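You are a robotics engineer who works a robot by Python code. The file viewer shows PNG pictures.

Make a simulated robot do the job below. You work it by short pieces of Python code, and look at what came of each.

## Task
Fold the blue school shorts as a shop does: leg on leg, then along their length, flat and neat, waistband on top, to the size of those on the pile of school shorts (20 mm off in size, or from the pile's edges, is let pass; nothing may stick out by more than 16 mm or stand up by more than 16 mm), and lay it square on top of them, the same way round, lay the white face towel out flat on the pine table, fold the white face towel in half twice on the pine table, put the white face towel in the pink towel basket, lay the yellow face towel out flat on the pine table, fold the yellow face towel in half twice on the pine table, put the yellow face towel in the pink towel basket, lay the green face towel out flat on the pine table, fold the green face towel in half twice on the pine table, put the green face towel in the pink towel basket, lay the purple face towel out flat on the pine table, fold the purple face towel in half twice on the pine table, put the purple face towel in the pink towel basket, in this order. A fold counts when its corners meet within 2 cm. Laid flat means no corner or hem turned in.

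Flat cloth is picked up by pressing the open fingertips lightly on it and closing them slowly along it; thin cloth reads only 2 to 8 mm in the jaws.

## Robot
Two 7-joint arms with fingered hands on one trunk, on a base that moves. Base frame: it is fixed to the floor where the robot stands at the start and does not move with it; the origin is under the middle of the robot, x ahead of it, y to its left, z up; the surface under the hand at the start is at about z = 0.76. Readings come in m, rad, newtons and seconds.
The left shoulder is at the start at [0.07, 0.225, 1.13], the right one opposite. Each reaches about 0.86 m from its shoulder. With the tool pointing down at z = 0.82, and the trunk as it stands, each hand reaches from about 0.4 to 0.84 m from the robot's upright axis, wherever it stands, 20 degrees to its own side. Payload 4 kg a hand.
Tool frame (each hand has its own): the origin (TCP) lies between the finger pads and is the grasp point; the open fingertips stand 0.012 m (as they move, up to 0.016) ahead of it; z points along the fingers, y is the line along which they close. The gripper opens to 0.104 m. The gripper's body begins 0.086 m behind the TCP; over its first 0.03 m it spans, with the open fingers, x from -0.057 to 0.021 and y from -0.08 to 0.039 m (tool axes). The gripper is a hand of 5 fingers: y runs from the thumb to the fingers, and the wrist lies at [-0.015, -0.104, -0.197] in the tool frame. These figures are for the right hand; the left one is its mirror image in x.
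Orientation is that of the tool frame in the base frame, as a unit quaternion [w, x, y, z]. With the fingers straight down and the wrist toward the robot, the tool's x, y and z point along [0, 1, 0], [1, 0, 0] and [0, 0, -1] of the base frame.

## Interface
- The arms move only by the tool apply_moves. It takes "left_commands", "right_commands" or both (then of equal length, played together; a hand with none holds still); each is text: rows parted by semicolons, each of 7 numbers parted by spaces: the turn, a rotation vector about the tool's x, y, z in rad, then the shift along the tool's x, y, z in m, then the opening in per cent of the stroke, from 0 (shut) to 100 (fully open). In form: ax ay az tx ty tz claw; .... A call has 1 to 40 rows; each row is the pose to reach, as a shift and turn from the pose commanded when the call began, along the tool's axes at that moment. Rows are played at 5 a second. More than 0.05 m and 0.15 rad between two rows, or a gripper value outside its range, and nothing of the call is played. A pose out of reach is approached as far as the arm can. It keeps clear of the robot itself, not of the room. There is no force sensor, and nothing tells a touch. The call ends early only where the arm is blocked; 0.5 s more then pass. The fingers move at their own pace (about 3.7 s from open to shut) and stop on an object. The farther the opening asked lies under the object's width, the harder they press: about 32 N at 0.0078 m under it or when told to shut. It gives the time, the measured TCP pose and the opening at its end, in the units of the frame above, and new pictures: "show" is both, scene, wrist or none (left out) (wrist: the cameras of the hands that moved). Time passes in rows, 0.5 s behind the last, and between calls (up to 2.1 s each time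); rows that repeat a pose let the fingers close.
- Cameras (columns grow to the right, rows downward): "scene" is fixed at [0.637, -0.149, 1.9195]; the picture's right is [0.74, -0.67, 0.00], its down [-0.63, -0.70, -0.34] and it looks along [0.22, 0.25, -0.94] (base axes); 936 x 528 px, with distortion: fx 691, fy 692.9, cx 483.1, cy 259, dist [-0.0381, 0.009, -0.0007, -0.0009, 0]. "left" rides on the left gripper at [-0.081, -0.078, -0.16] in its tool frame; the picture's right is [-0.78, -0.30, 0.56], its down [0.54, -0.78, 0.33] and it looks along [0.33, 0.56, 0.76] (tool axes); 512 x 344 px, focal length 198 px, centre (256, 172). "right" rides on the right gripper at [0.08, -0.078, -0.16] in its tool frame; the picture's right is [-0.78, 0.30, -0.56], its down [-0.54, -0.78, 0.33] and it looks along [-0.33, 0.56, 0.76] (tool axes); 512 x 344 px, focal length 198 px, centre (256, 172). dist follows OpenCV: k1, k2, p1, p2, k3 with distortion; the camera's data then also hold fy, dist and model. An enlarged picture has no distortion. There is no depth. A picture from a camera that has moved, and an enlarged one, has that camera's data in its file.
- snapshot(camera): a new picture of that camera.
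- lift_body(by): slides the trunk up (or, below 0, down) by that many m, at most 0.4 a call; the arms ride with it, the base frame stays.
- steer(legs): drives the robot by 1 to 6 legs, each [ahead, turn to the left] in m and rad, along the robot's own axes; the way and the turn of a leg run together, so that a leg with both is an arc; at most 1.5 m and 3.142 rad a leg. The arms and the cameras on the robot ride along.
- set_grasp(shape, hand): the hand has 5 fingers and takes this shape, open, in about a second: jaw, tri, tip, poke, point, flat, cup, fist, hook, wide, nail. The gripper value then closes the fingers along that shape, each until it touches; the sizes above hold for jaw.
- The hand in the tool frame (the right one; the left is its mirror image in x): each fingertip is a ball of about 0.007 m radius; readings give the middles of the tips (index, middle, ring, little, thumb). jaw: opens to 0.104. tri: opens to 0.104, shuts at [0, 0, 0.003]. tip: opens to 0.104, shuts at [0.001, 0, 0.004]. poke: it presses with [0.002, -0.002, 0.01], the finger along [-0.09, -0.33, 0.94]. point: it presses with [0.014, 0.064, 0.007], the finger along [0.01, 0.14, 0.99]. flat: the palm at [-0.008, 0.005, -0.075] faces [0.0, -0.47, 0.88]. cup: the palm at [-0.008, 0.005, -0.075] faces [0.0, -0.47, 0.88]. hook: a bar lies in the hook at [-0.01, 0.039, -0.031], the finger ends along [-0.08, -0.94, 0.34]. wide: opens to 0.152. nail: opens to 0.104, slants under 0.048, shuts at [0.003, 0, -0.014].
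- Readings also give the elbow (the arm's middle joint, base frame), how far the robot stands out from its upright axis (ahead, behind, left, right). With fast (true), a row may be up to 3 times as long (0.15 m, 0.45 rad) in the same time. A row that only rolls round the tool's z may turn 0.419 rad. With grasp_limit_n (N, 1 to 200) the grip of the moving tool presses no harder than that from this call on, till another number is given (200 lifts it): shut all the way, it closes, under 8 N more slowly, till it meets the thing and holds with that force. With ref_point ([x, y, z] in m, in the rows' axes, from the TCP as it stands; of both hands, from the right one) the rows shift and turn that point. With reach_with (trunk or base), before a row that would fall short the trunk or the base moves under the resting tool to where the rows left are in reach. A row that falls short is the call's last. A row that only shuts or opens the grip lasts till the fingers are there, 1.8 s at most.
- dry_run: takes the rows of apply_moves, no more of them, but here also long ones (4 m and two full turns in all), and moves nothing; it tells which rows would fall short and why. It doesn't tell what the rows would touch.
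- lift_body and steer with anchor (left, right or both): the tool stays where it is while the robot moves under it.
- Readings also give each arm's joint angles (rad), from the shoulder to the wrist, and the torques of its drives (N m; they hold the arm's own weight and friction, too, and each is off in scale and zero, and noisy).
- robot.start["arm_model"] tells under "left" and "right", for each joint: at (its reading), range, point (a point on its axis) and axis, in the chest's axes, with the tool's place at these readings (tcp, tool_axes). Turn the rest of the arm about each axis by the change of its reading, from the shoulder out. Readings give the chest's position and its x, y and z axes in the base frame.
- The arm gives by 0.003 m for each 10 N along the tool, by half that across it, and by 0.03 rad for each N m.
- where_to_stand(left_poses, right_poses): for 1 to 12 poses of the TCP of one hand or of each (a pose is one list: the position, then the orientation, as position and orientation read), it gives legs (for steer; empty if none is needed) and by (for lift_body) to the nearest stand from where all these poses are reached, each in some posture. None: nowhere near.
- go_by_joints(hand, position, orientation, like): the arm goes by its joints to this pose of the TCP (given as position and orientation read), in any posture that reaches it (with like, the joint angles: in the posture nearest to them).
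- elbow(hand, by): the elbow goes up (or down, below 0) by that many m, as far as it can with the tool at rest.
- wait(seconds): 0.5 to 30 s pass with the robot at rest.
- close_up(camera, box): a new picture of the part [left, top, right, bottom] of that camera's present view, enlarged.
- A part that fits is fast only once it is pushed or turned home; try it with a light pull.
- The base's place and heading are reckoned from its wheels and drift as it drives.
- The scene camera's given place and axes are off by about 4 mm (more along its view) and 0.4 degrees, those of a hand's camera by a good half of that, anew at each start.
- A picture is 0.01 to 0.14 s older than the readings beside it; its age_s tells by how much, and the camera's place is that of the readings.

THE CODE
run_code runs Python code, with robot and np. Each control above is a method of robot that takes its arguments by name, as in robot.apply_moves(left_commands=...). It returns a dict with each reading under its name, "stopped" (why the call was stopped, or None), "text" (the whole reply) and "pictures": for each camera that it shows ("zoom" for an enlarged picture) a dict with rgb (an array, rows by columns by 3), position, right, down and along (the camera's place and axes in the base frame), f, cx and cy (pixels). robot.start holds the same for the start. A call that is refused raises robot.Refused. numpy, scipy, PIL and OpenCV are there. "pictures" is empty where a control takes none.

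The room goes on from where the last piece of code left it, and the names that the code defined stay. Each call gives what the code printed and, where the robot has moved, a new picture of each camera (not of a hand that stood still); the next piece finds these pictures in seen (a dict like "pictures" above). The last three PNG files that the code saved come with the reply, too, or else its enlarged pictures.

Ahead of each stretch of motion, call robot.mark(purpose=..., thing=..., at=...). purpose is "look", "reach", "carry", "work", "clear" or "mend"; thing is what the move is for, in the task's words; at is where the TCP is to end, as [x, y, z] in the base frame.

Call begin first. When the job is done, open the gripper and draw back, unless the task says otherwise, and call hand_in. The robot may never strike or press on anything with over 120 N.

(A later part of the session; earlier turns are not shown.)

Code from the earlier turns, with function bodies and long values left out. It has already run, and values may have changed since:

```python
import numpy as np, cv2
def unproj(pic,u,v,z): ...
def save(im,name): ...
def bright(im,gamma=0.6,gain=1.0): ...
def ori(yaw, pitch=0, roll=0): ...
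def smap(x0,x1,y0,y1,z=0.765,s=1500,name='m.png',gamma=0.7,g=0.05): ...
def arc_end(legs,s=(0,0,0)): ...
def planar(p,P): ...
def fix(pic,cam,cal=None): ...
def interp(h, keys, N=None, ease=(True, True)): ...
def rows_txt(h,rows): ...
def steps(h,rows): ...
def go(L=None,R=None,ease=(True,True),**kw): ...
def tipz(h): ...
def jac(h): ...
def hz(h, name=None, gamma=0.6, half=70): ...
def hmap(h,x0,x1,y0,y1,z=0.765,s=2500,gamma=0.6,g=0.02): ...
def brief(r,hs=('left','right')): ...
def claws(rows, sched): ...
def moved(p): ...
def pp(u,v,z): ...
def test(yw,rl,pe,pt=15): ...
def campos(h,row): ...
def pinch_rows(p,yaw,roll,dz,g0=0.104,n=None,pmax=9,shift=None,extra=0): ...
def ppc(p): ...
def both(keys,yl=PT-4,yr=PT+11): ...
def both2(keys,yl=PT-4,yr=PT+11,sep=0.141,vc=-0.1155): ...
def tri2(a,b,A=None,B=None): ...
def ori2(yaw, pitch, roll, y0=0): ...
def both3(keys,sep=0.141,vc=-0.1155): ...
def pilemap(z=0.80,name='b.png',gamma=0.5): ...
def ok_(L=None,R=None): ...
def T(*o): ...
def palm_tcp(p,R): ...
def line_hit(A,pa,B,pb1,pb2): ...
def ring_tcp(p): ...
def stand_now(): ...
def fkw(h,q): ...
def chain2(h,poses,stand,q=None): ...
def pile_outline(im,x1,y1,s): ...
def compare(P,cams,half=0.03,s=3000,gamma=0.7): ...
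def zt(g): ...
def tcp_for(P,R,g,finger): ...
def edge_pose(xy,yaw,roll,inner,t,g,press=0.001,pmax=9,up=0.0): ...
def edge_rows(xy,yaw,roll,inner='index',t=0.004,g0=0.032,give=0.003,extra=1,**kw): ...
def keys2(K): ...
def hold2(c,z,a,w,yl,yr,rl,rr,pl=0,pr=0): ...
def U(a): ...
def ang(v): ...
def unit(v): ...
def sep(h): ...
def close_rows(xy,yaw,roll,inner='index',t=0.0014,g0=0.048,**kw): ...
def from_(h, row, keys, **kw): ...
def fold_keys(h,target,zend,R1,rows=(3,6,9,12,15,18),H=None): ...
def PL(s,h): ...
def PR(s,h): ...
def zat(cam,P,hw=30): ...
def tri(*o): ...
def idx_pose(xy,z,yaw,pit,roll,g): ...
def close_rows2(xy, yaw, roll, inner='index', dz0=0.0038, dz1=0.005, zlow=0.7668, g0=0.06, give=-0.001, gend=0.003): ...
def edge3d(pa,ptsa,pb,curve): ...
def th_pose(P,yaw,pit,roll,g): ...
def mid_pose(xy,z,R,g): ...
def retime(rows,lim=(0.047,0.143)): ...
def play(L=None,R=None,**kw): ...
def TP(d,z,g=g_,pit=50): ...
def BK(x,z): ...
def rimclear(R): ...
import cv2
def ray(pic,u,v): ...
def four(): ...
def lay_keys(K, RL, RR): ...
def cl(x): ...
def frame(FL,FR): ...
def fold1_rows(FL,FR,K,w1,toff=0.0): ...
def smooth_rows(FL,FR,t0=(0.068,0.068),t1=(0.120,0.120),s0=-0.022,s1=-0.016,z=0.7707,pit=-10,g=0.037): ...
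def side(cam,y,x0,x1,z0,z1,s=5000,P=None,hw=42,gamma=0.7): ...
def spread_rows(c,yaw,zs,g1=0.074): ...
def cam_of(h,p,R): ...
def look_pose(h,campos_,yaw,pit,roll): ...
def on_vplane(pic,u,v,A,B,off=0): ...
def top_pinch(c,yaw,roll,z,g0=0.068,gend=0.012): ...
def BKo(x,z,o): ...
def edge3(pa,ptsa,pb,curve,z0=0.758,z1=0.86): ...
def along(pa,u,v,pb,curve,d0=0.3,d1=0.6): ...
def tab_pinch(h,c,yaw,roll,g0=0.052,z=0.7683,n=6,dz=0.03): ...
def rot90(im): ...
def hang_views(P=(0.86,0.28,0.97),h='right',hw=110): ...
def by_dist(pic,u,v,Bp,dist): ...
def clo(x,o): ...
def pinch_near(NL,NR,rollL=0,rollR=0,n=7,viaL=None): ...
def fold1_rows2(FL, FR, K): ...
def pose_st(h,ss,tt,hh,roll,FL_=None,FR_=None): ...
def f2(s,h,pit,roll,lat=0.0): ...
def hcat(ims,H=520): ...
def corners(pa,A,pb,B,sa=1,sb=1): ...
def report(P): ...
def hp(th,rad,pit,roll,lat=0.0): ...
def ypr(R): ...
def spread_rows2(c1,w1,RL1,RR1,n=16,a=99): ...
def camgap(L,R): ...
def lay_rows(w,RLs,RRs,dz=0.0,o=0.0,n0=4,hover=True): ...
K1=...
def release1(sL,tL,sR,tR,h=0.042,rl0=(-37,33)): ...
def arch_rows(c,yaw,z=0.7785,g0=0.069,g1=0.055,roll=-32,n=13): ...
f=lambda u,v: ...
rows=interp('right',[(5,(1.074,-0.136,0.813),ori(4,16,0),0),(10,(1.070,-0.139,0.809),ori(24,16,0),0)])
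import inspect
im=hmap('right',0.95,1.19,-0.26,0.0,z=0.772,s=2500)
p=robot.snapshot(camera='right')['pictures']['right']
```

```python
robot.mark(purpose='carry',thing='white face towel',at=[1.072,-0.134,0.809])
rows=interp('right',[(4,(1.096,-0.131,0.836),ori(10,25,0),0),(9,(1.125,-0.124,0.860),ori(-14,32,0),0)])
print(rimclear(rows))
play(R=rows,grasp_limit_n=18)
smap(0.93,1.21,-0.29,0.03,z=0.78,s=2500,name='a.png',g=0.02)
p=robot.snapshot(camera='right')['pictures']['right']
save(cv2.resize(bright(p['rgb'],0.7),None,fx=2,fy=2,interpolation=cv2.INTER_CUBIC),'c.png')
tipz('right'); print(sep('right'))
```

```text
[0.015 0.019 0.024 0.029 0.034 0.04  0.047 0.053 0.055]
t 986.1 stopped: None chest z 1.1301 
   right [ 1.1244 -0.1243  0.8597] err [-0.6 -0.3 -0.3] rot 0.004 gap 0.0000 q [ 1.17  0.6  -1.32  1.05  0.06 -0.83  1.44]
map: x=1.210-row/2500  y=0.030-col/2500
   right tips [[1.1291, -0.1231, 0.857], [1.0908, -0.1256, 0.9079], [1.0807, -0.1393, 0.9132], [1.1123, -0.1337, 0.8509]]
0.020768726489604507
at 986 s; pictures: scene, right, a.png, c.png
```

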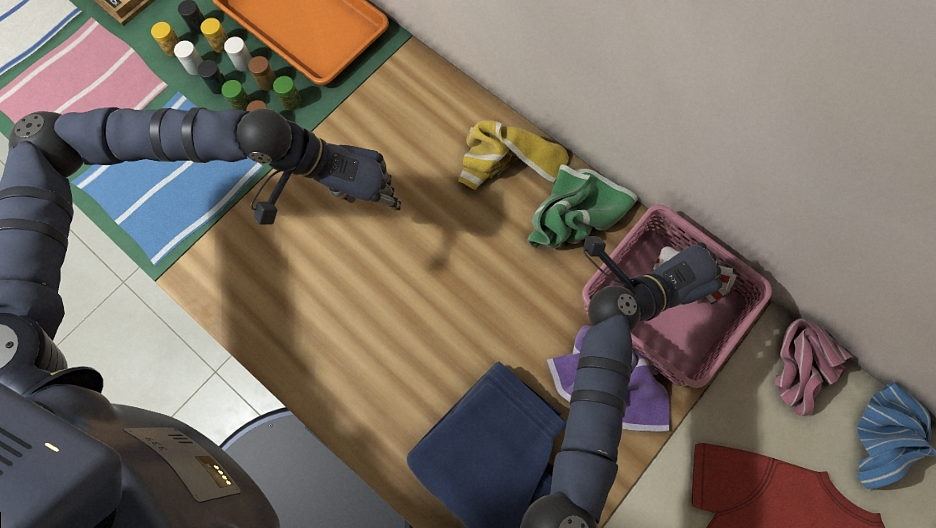

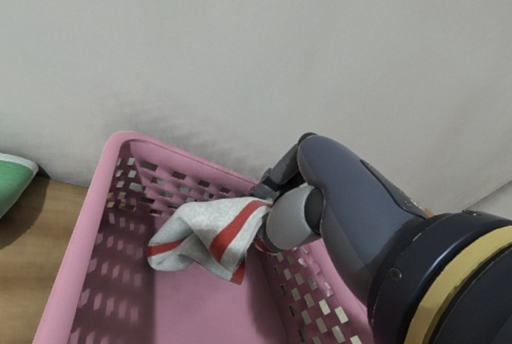

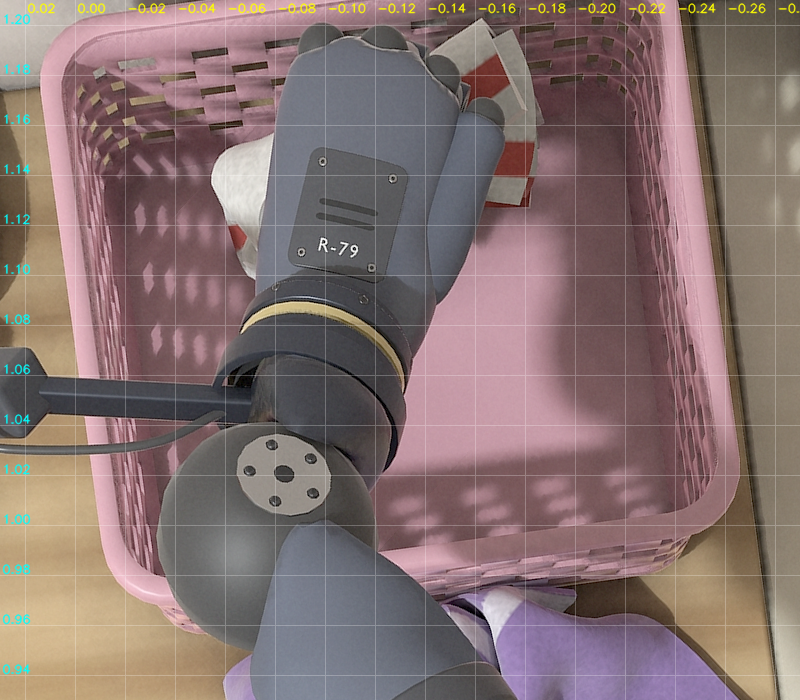

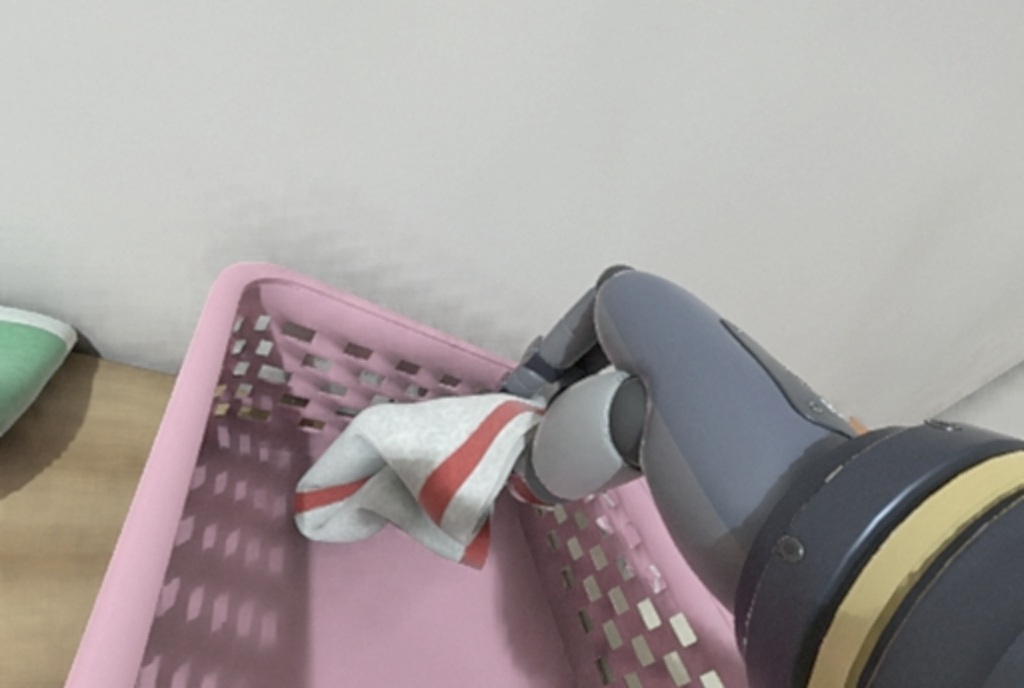

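```python
zs=zat('scene',(1.12,-0.11,0.80),hw=70); zr=zat('right',(1.12,-0.08,0.80),hw=90)
save(bright(zs['rgb'],0.7),'a.png'); save(bright(zr['rgb'],0.6),'b.png'); print(zs['rgb'].shape,zr['rgb'].shape)
```

```text
(526, 936, 3) (344, 512, 3)
at 986 s; pictures: a.png, b.png
```

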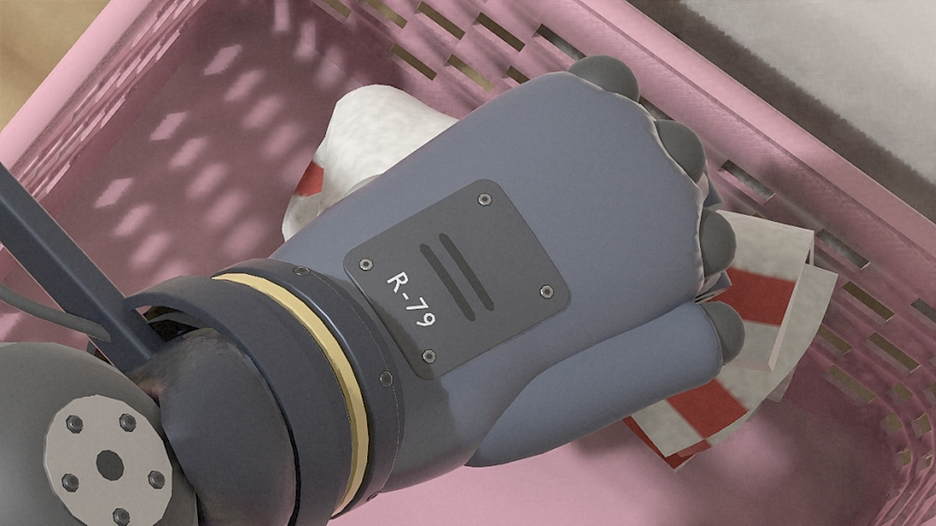

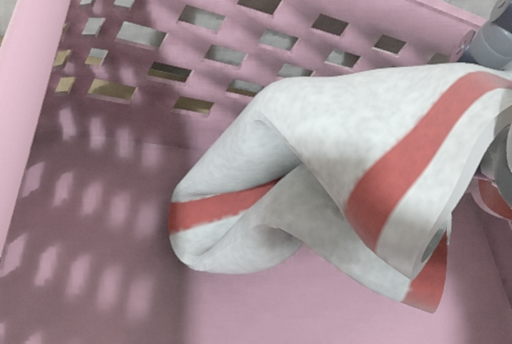

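```python
print(tri((zs,297,192),(zr,170,218)))
print(tri((zs,370,88),(zr,270,85)))
for uv in [(814,230),(838,273),(675,469)]:
    print([unproj(zs,*uv,z).round(3).tolist() for z in (0.82,0.85,0.88)])
```

```text
(array([ 1.1133, -0.0639,  0.7765]), np.float64(0.0015301534132352117))
(array([ 1.1185, -0.0633,  0.84  ]), np.float64(0.0002815253259396883))
[[1.183, -0.163, 0.82], [1.168, -0.162, 0.85], [1.153, -0.162, 0.88]]
[[1.179, -0.174, 0.82], [1.164, -0.174, 0.85], [1.149, -0.173, 0.88]]
[[1.11, -0.181, 0.82], [1.097, -0.18, 0.85], [1.084, -0.18, 0.88]]
at 986 s; pictures: none, as the robot has not moved
```

```python
rows=interp('right',[(3,(1.126,-0.124,0.843),ori(-14,32,0),0),(6,(1.104,-0.130,0.832),ori(-14,28,0),0),(9,(1.079,-0.136,0.820),ori(-14,19,0),0),(12,(1.066,-0.139,0.809),ori(-14,14,0),0)])
print(rimclear(rows))
play(R=rows,grasp_limit_n=18)
smap(0.93,1.21,-0.29,0.03,z=0.775,s=2500,name='a.png',g=0.02)
save(hmap('right',0.95,1.19,-0.26,0.0,z=0.772,s=2500),'b.png')
p=robot.snapshot(camera='right')['pictures']['right']
save(cv2.resize(bright(p['rgb'],0.7),None,fx=2,fy=2,interpolation=cv2.INTER_CUBIC),'c.png')
tipz('right'); print(sep('right'))
```

```text
[0.053 0.049 0.045 0.041 0.035 0.029 0.024 0.02  0.018 0.015 0.012 0.011]
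t 989.0 stopped: None chest z 1.1289 
   right [ 1.0654 -0.139   0.8084] err [-0.6  0.  -0.6] rot 0.004 gap 0.0000 q [ 1.16  0.7  -1.34  1.16  0.47 -0.93  1.2 ]
map: x=1.210-row/2500  y=0.030-col/2500
   right tips [[1.0678, -0.1364, 0.8055], [1.0478, -0.144, 0.8643], [1.0395, -0.1581, 0.8714], [1.049, -0.148, 0.8035]]
0.02212894032709203
at 989 s; pictures: scene, right, a.png, b.png, c.png
```

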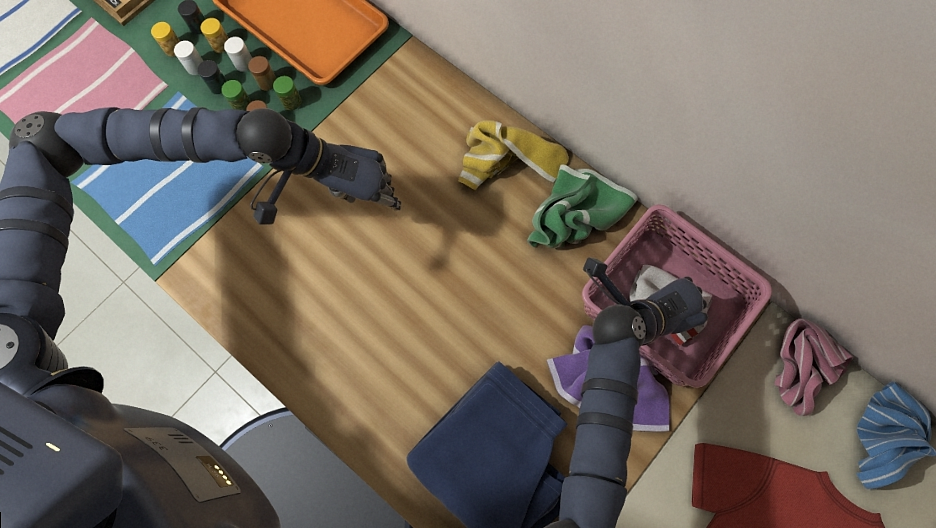

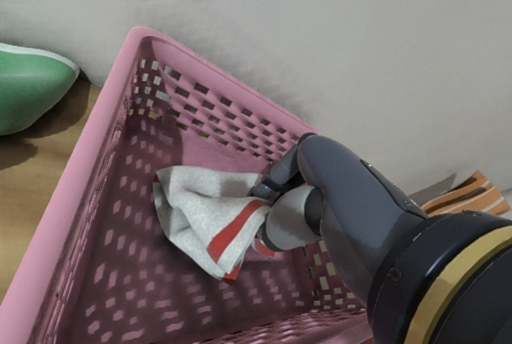

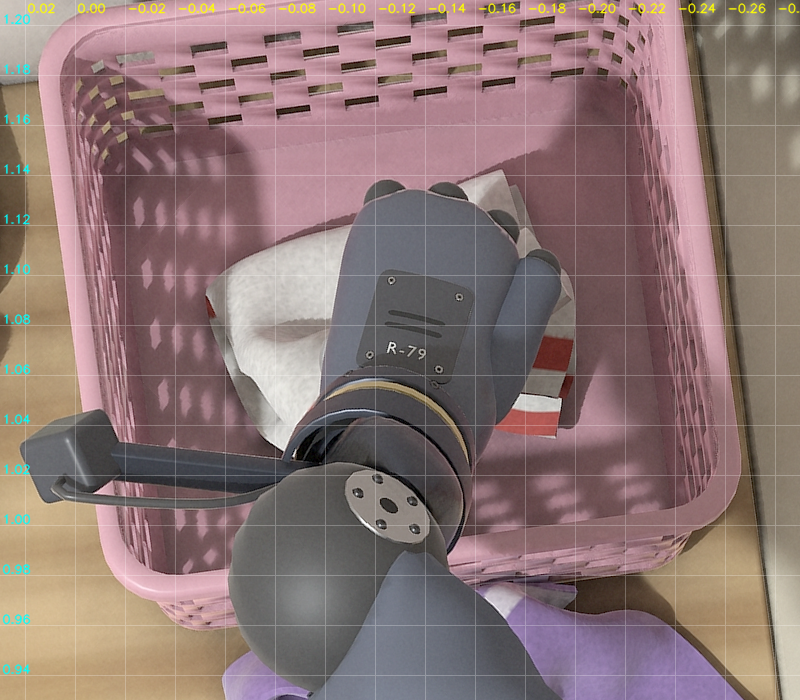

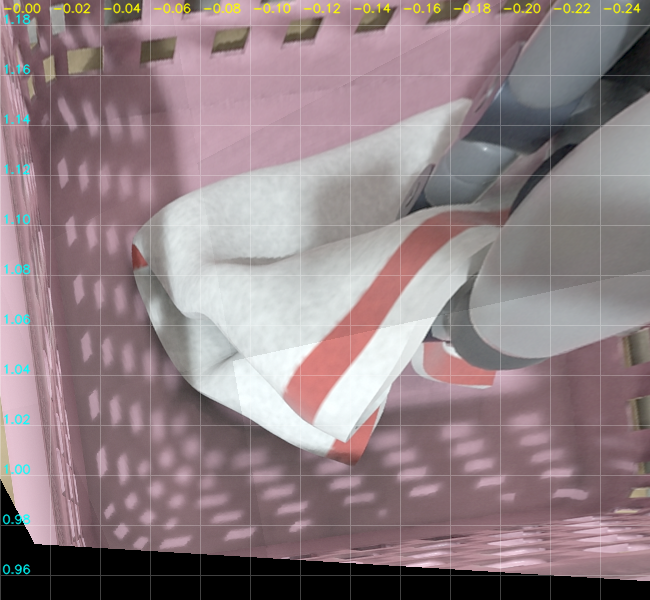

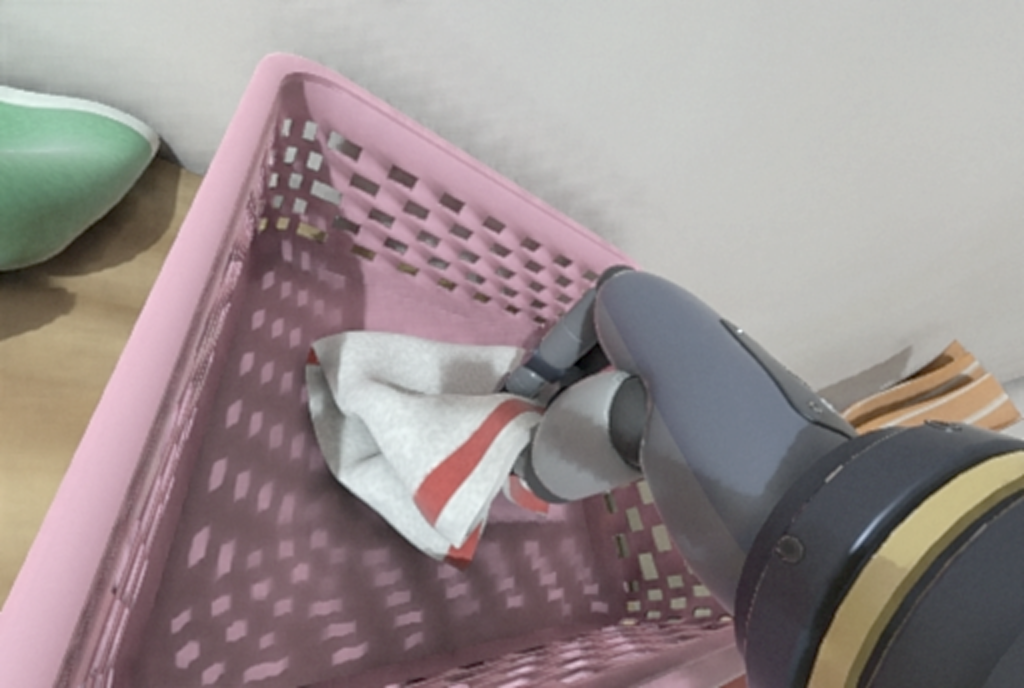

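```python
robot.mark(purpose='clear',thing='white face towel',at=[1.075,-0.135,0.806])
rows=interp('right',[(3,(1.076,-0.135,0.806),ori(-14,14,0),0),(8,(1.076,-0.135,0.806),ori(-14,14,0),34)])
print(rimclear(rows))
play(R=rows,grasp_limit_n=18)
def basket_views():
    smap(0.93,1.21,-0.29,0.03,z=0.775,s=2500,name='a.png',g=0.02)
    save(hmap('right',0.95,1.19,-0.26,0.0,z=0.772,s=2500),'b.png')
    p=robot.snapshot(camera='right')['pictures']['right']
    save(cv2.resize(bright(p['rgb'],0.7),None,fx=2,fy=2,interpolation=cv2.INTER_CUBIC),'c.png')
    tipz('right'); print(sep('right'))
basket_views()
```

```text
[0.012 0.014 0.016 0.016 0.016 0.016 0.016 0.016]
t 992.7 stopped: None chest z 1.1289 
   right [ 1.0756 -0.1353  0.8057] err [-0.4 -0.3 -0.3] rot 0.005 gap 0.0333 q [ 1.17  0.65 -1.34  1.09  0.48 -0.91  1.18]
map: x=1.210-row/2500  y=0.030-col/2500
   right tips [[1.1003, -0.1414, 0.8079], [1.0599, -0.1406, 0.8506], [1.0509, -0.1553, 0.8564], [1.0529, -0.1293, 0.7971]]
0.05011476828241352
at 993 s; pictures: scene, right, a.png, b.png, c.png
```

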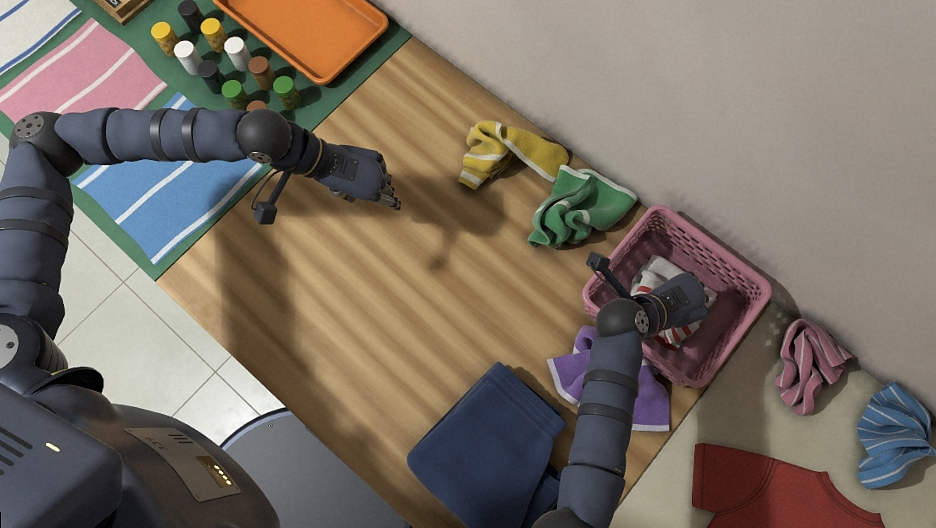

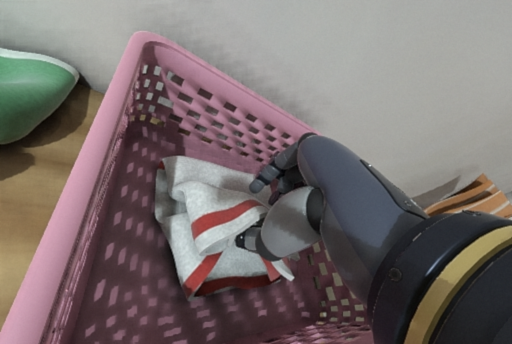

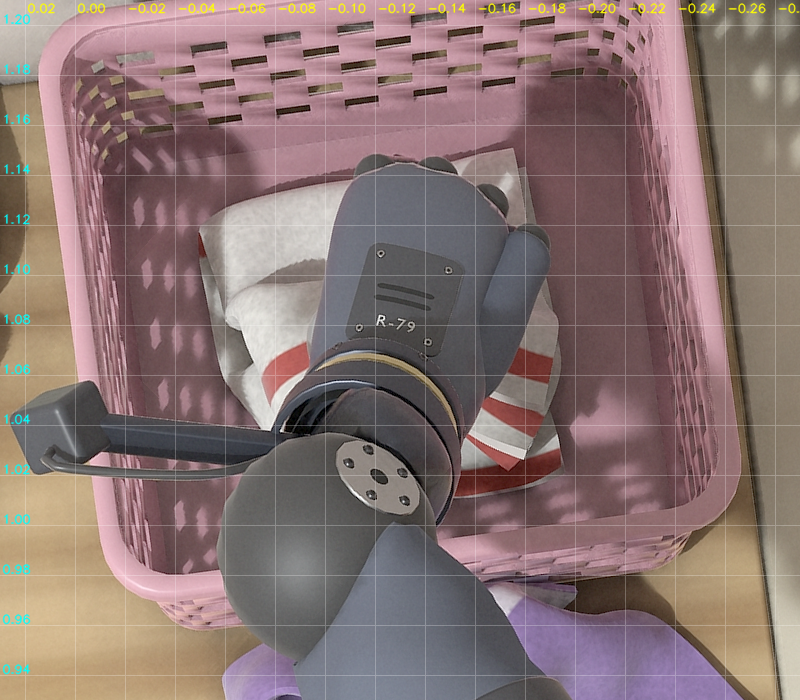

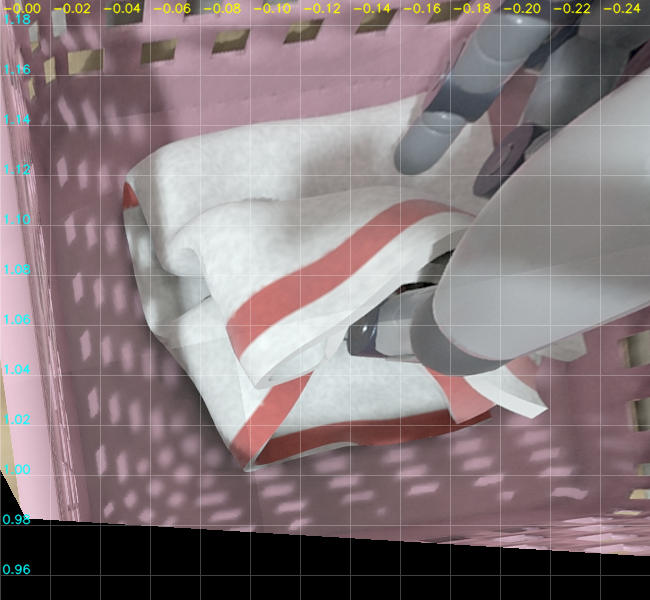

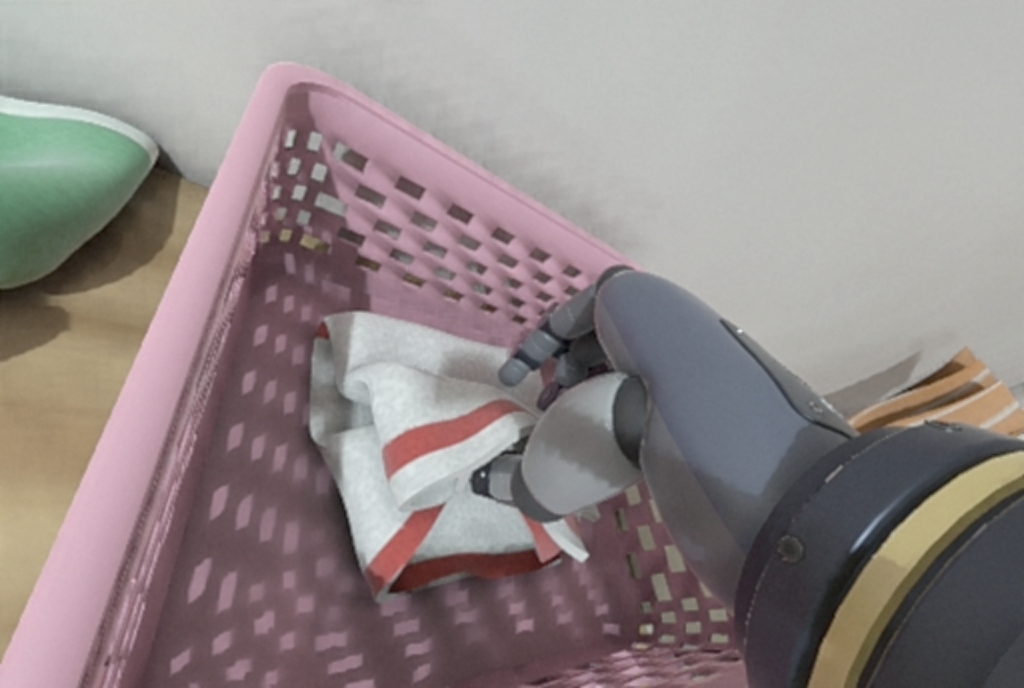

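```python
rows=interp('right',[(8,(1.057,-0.140,0.805),ori(-4,7,0),76)])
print(rimclear(rows))
play(R=rows,grasp_limit_n=18)
basket_views()
```

```text
[0.016 0.015 0.015 0.015 0.014 0.014 0.014 0.014]
t 994.6 stopped: None chest z 1.1289 
   right [ 1.0565 -0.14    0.8052] err [-0.5  0.   0.2] rot 0.003 gap 0.0811 q [ 1.19  0.73 -1.33  1.12  0.77 -0.84  0.86]
map: x=1.210-row/2500  y=0.030-col/2500
   right tips [[1.1032, -0.1436, 0.8068], [1.0473, -0.1486, 0.8514], [1.0418, -0.1648, 0.8576], [1.0105, -0.1365, 0.7965]]
0.09360902734245238
at 995 s; pictures: scene, right, a.png, b.png, c.png
```

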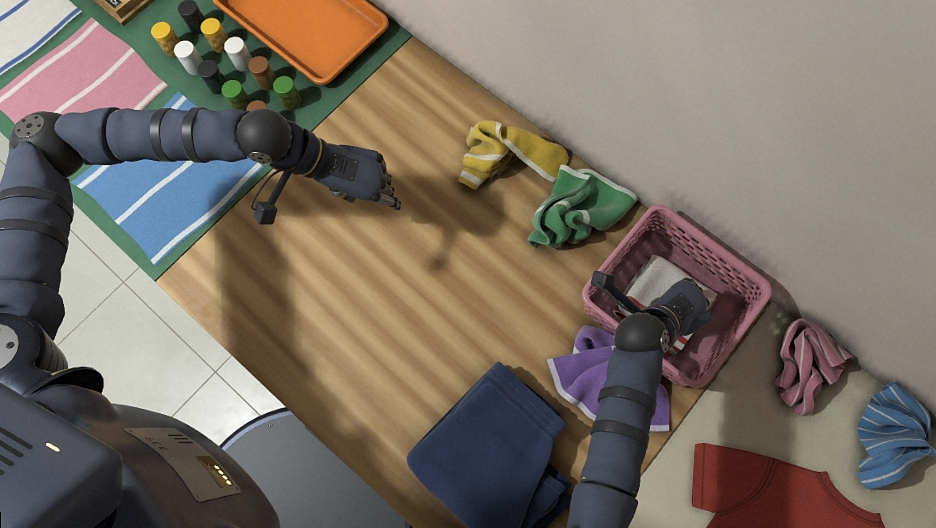

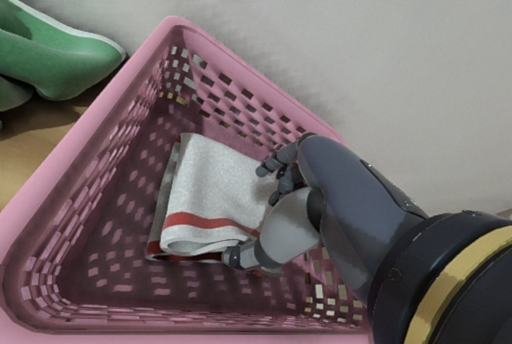

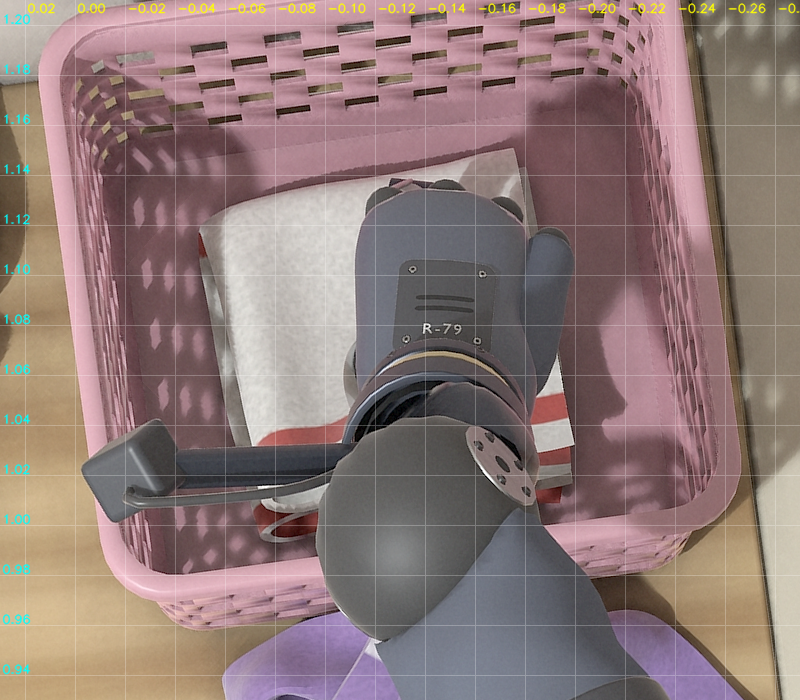

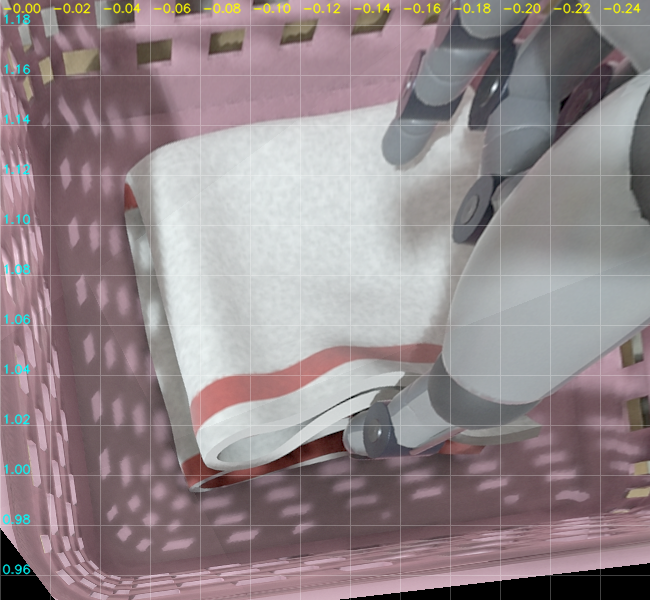

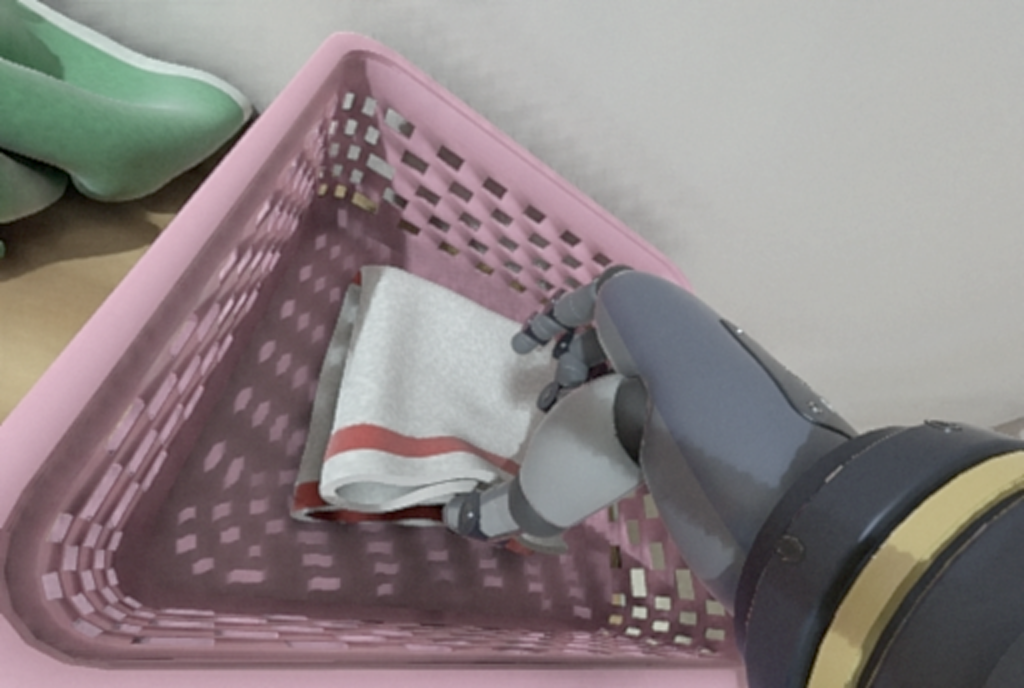

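```python
rows=interp('right',[(5,(1.055,-0.141,0.809),ori(0,4,0),100)])
print(rimclear(rows))
play(R=rows,grasp_limit_n=18)
basket_views()
```

```text
[0.014 0.016 0.018 0.019 0.02 ]
t 995.9 stopped: None chest z 1.1289 
   right [ 1.0546 -0.1406  0.8087] err [-0.4  0.4 -0.3] rot 0.007 gap 0.0999 q [ 1.21  0.72 -1.32  1.08  0.9  -0.84  0.69]
map: x=1.210-row/2500  y=0.030-col/2500
   right tips [[1.1082, -0.1407, 0.809], [1.0482, -0.1497, 0.8552], [1.0441, -0.1662, 0.8618], [0.9958, -0.1417, 0.8021]]
0.11261727220990571
at 996 s; pictures: scene, right, a.png, b.png, c.png
```

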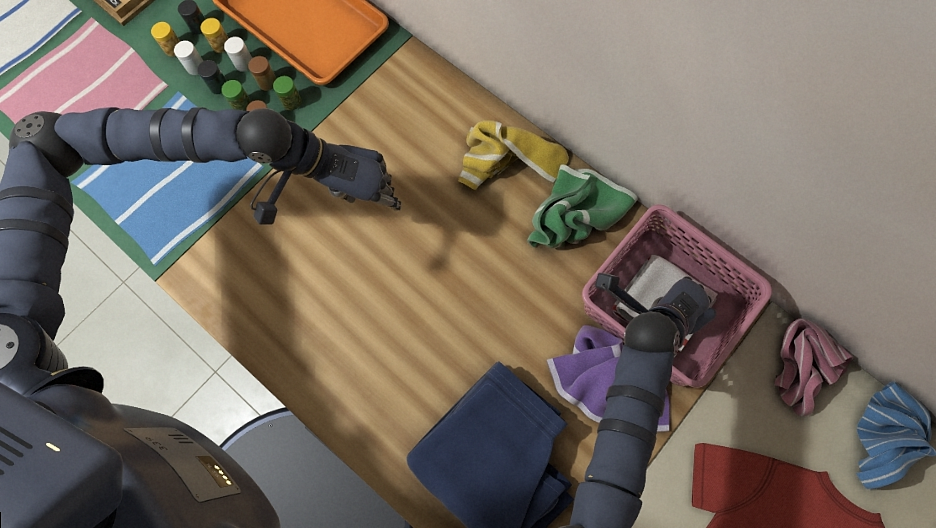

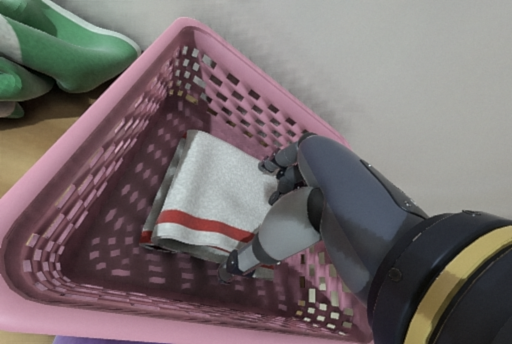

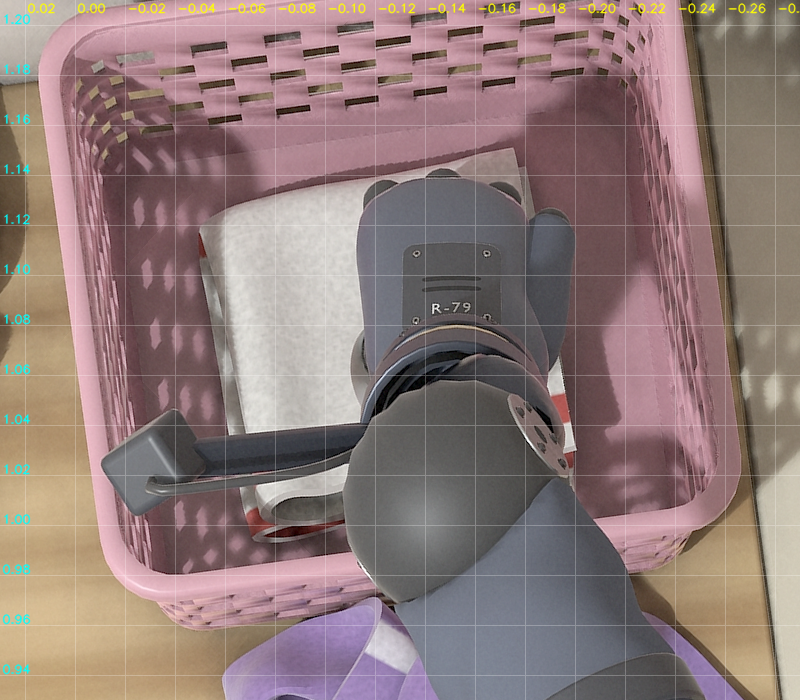

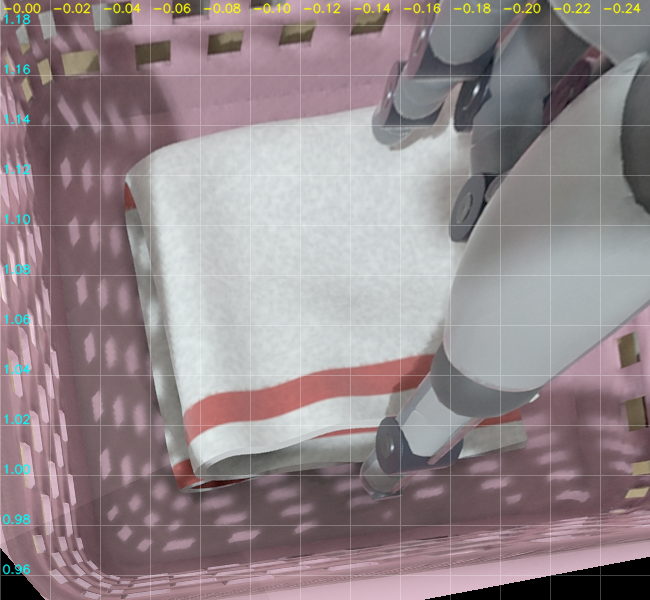

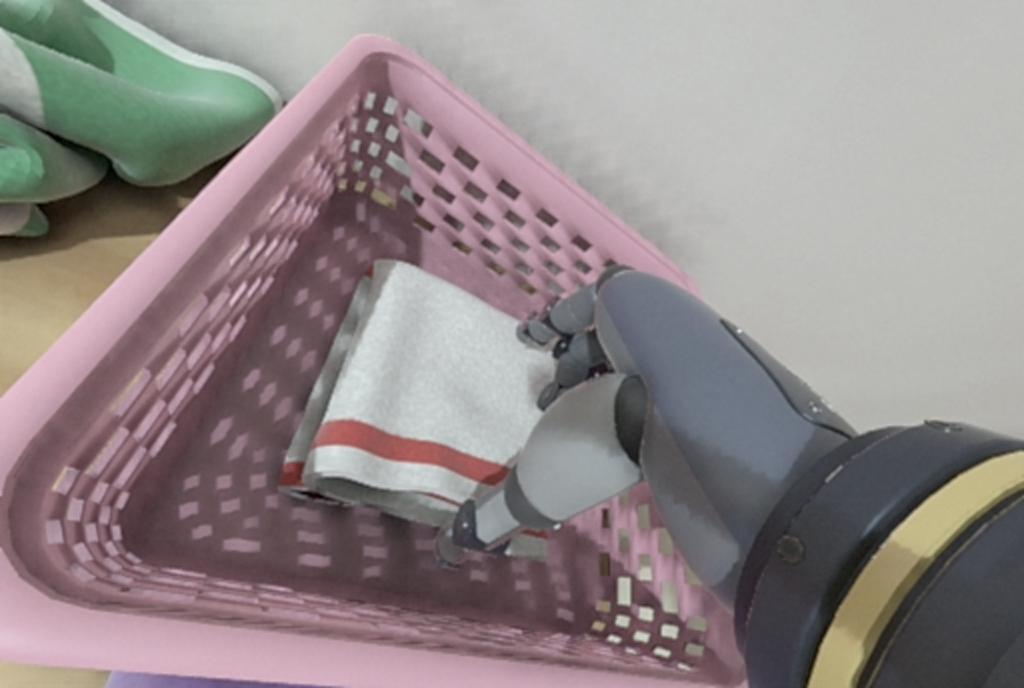

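```python
robot.mark(purpose='clear',thing='white face towel',at=[1.0,-0.10,0.94])
rows=interp('right',[(3,(1.058,-0.141,0.85),ori(2,4,0),90),(6,(1.045,-0.135,0.905),ori(10,5,0),70),(9,(0.99,-0.115,0.94),ori(20,6,0),60)])
print(rimclear(rows))
play(R=rows,grasp_limit_n=12)
basket_views()
```

```text
[0.025 0.037 0.051 0.063 0.074 0.08  0.082 0.086 0.09 ]
t 998.2 stopped: None chest z 1.1294 
   right [ 0.9894 -0.1155  0.9401] err [-0.6 -0.5  0.1] rot 0.004 gap 0.0617 q [ 1.35  0.96 -1.25  1.49  1.18 -0.99  0.37]
map: x=1.210-row/2500  y=0.030-col/2500
   right tips [[1.0229, -0.1034, 0.9397], [0.9846, -0.1266, 0.9873], [0.987, -0.1435, 0.9929], [0.9533, -0.128, 0.9335]]
0.07411470839178955
at 998 s; pictures: scene, right, a.png, b.png, c.png
```

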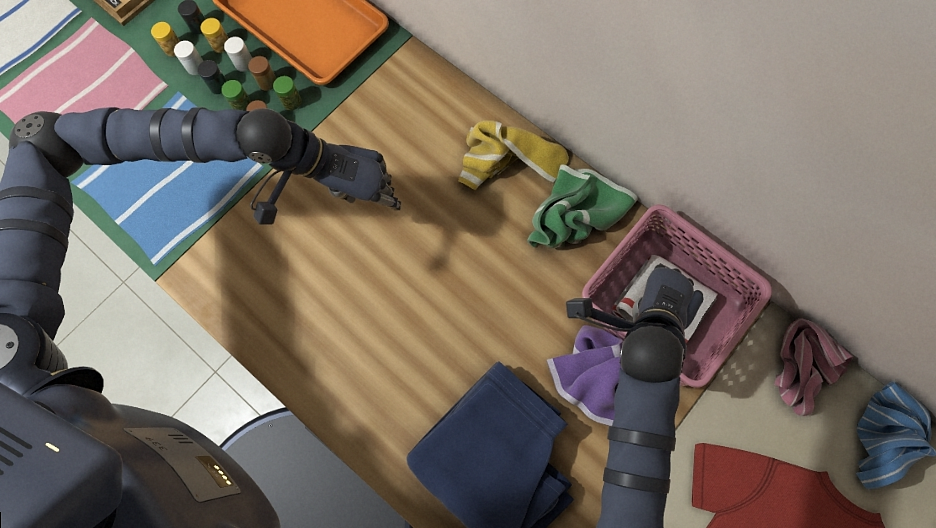

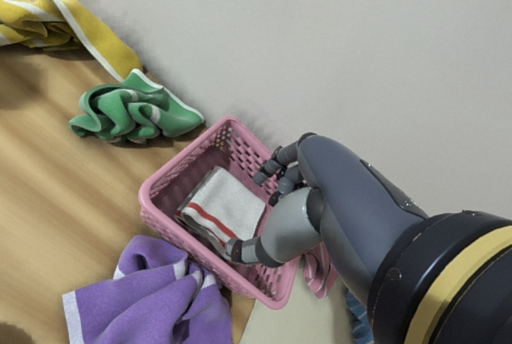

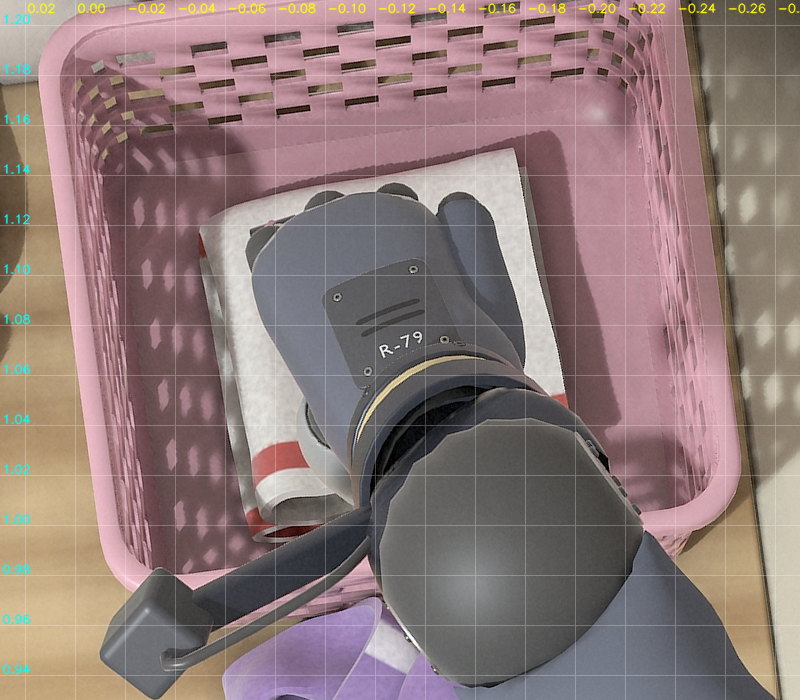

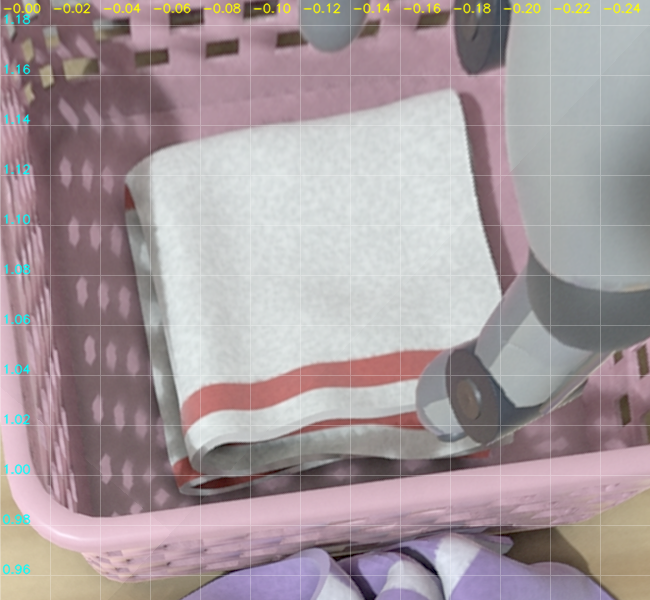

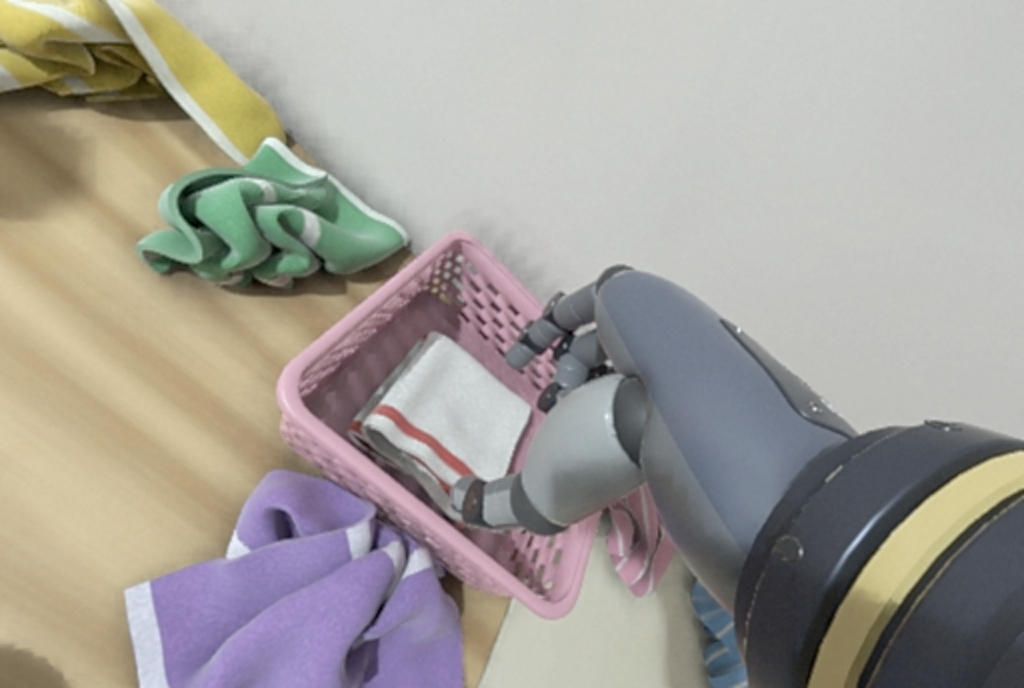

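```python
print(K1)
smap(0.92,1.16,0.10,0.40,z=0.772,s=3000,name='a.png',g=0.02)
save(hmap('left',0.92,1.12,0.14,0.38,z=0.772,s=3000),'b.png')
```

```text
[(3, -0.222, 0.064, 0.15, 0.191), (6, -0.185, 0.097, 0.4, 0.193), (9, -0.145, 0.11, 0.65, 0.195), (12, -0.118, 0.07, 0.85, 0.197), (15, -0.087, 0.046, 1, 0.198), (18, -0.058, 0.042, 1, 0.198)]
map: x=1.160-row/3000  y=0.400-col/3000
at 998 s; pictures: a.png, b.png
```

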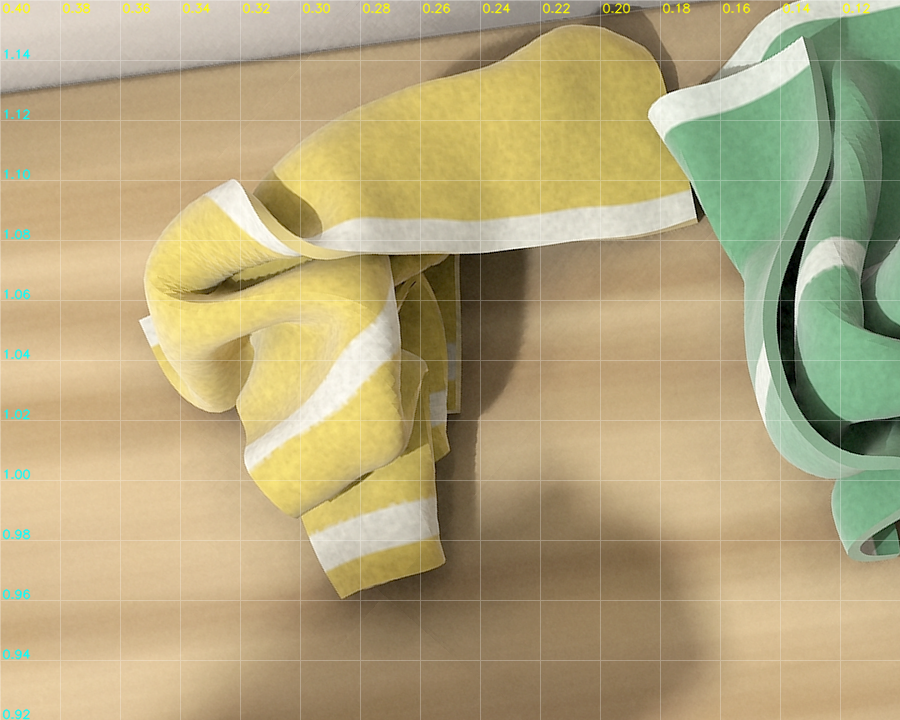

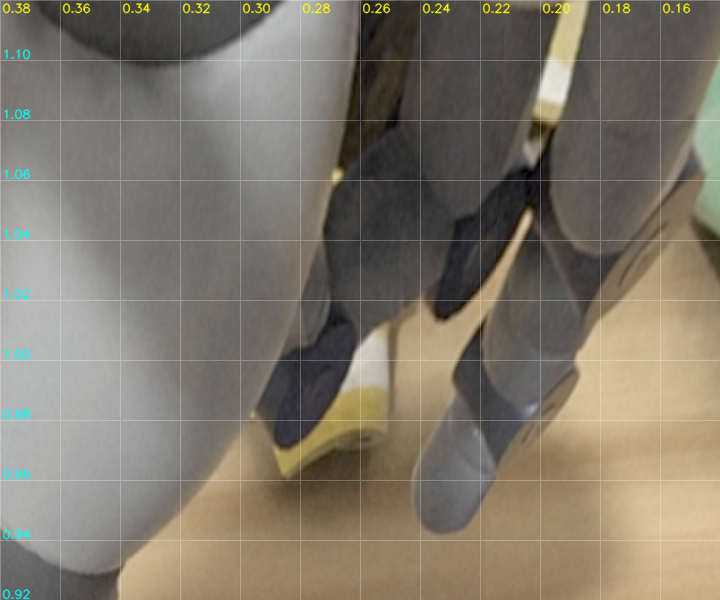

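```python
Rt=ori(-71,0,24); g0=0.052
pH,_=mid_pose((0.977,0.273),0.7683+0.045,Rt,g0)
L=interp('left',[(5,(0.915,0.285,0.875),ori(-66,2,18),52),(10,pH,Rt,50)])
R=interp('right',[(10,(0.85,-0.02,0.96),ori(48,3,-22),50)])
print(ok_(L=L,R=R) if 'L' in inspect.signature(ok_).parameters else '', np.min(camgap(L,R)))
```

```text
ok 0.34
at 998 s; pictures: scene
```

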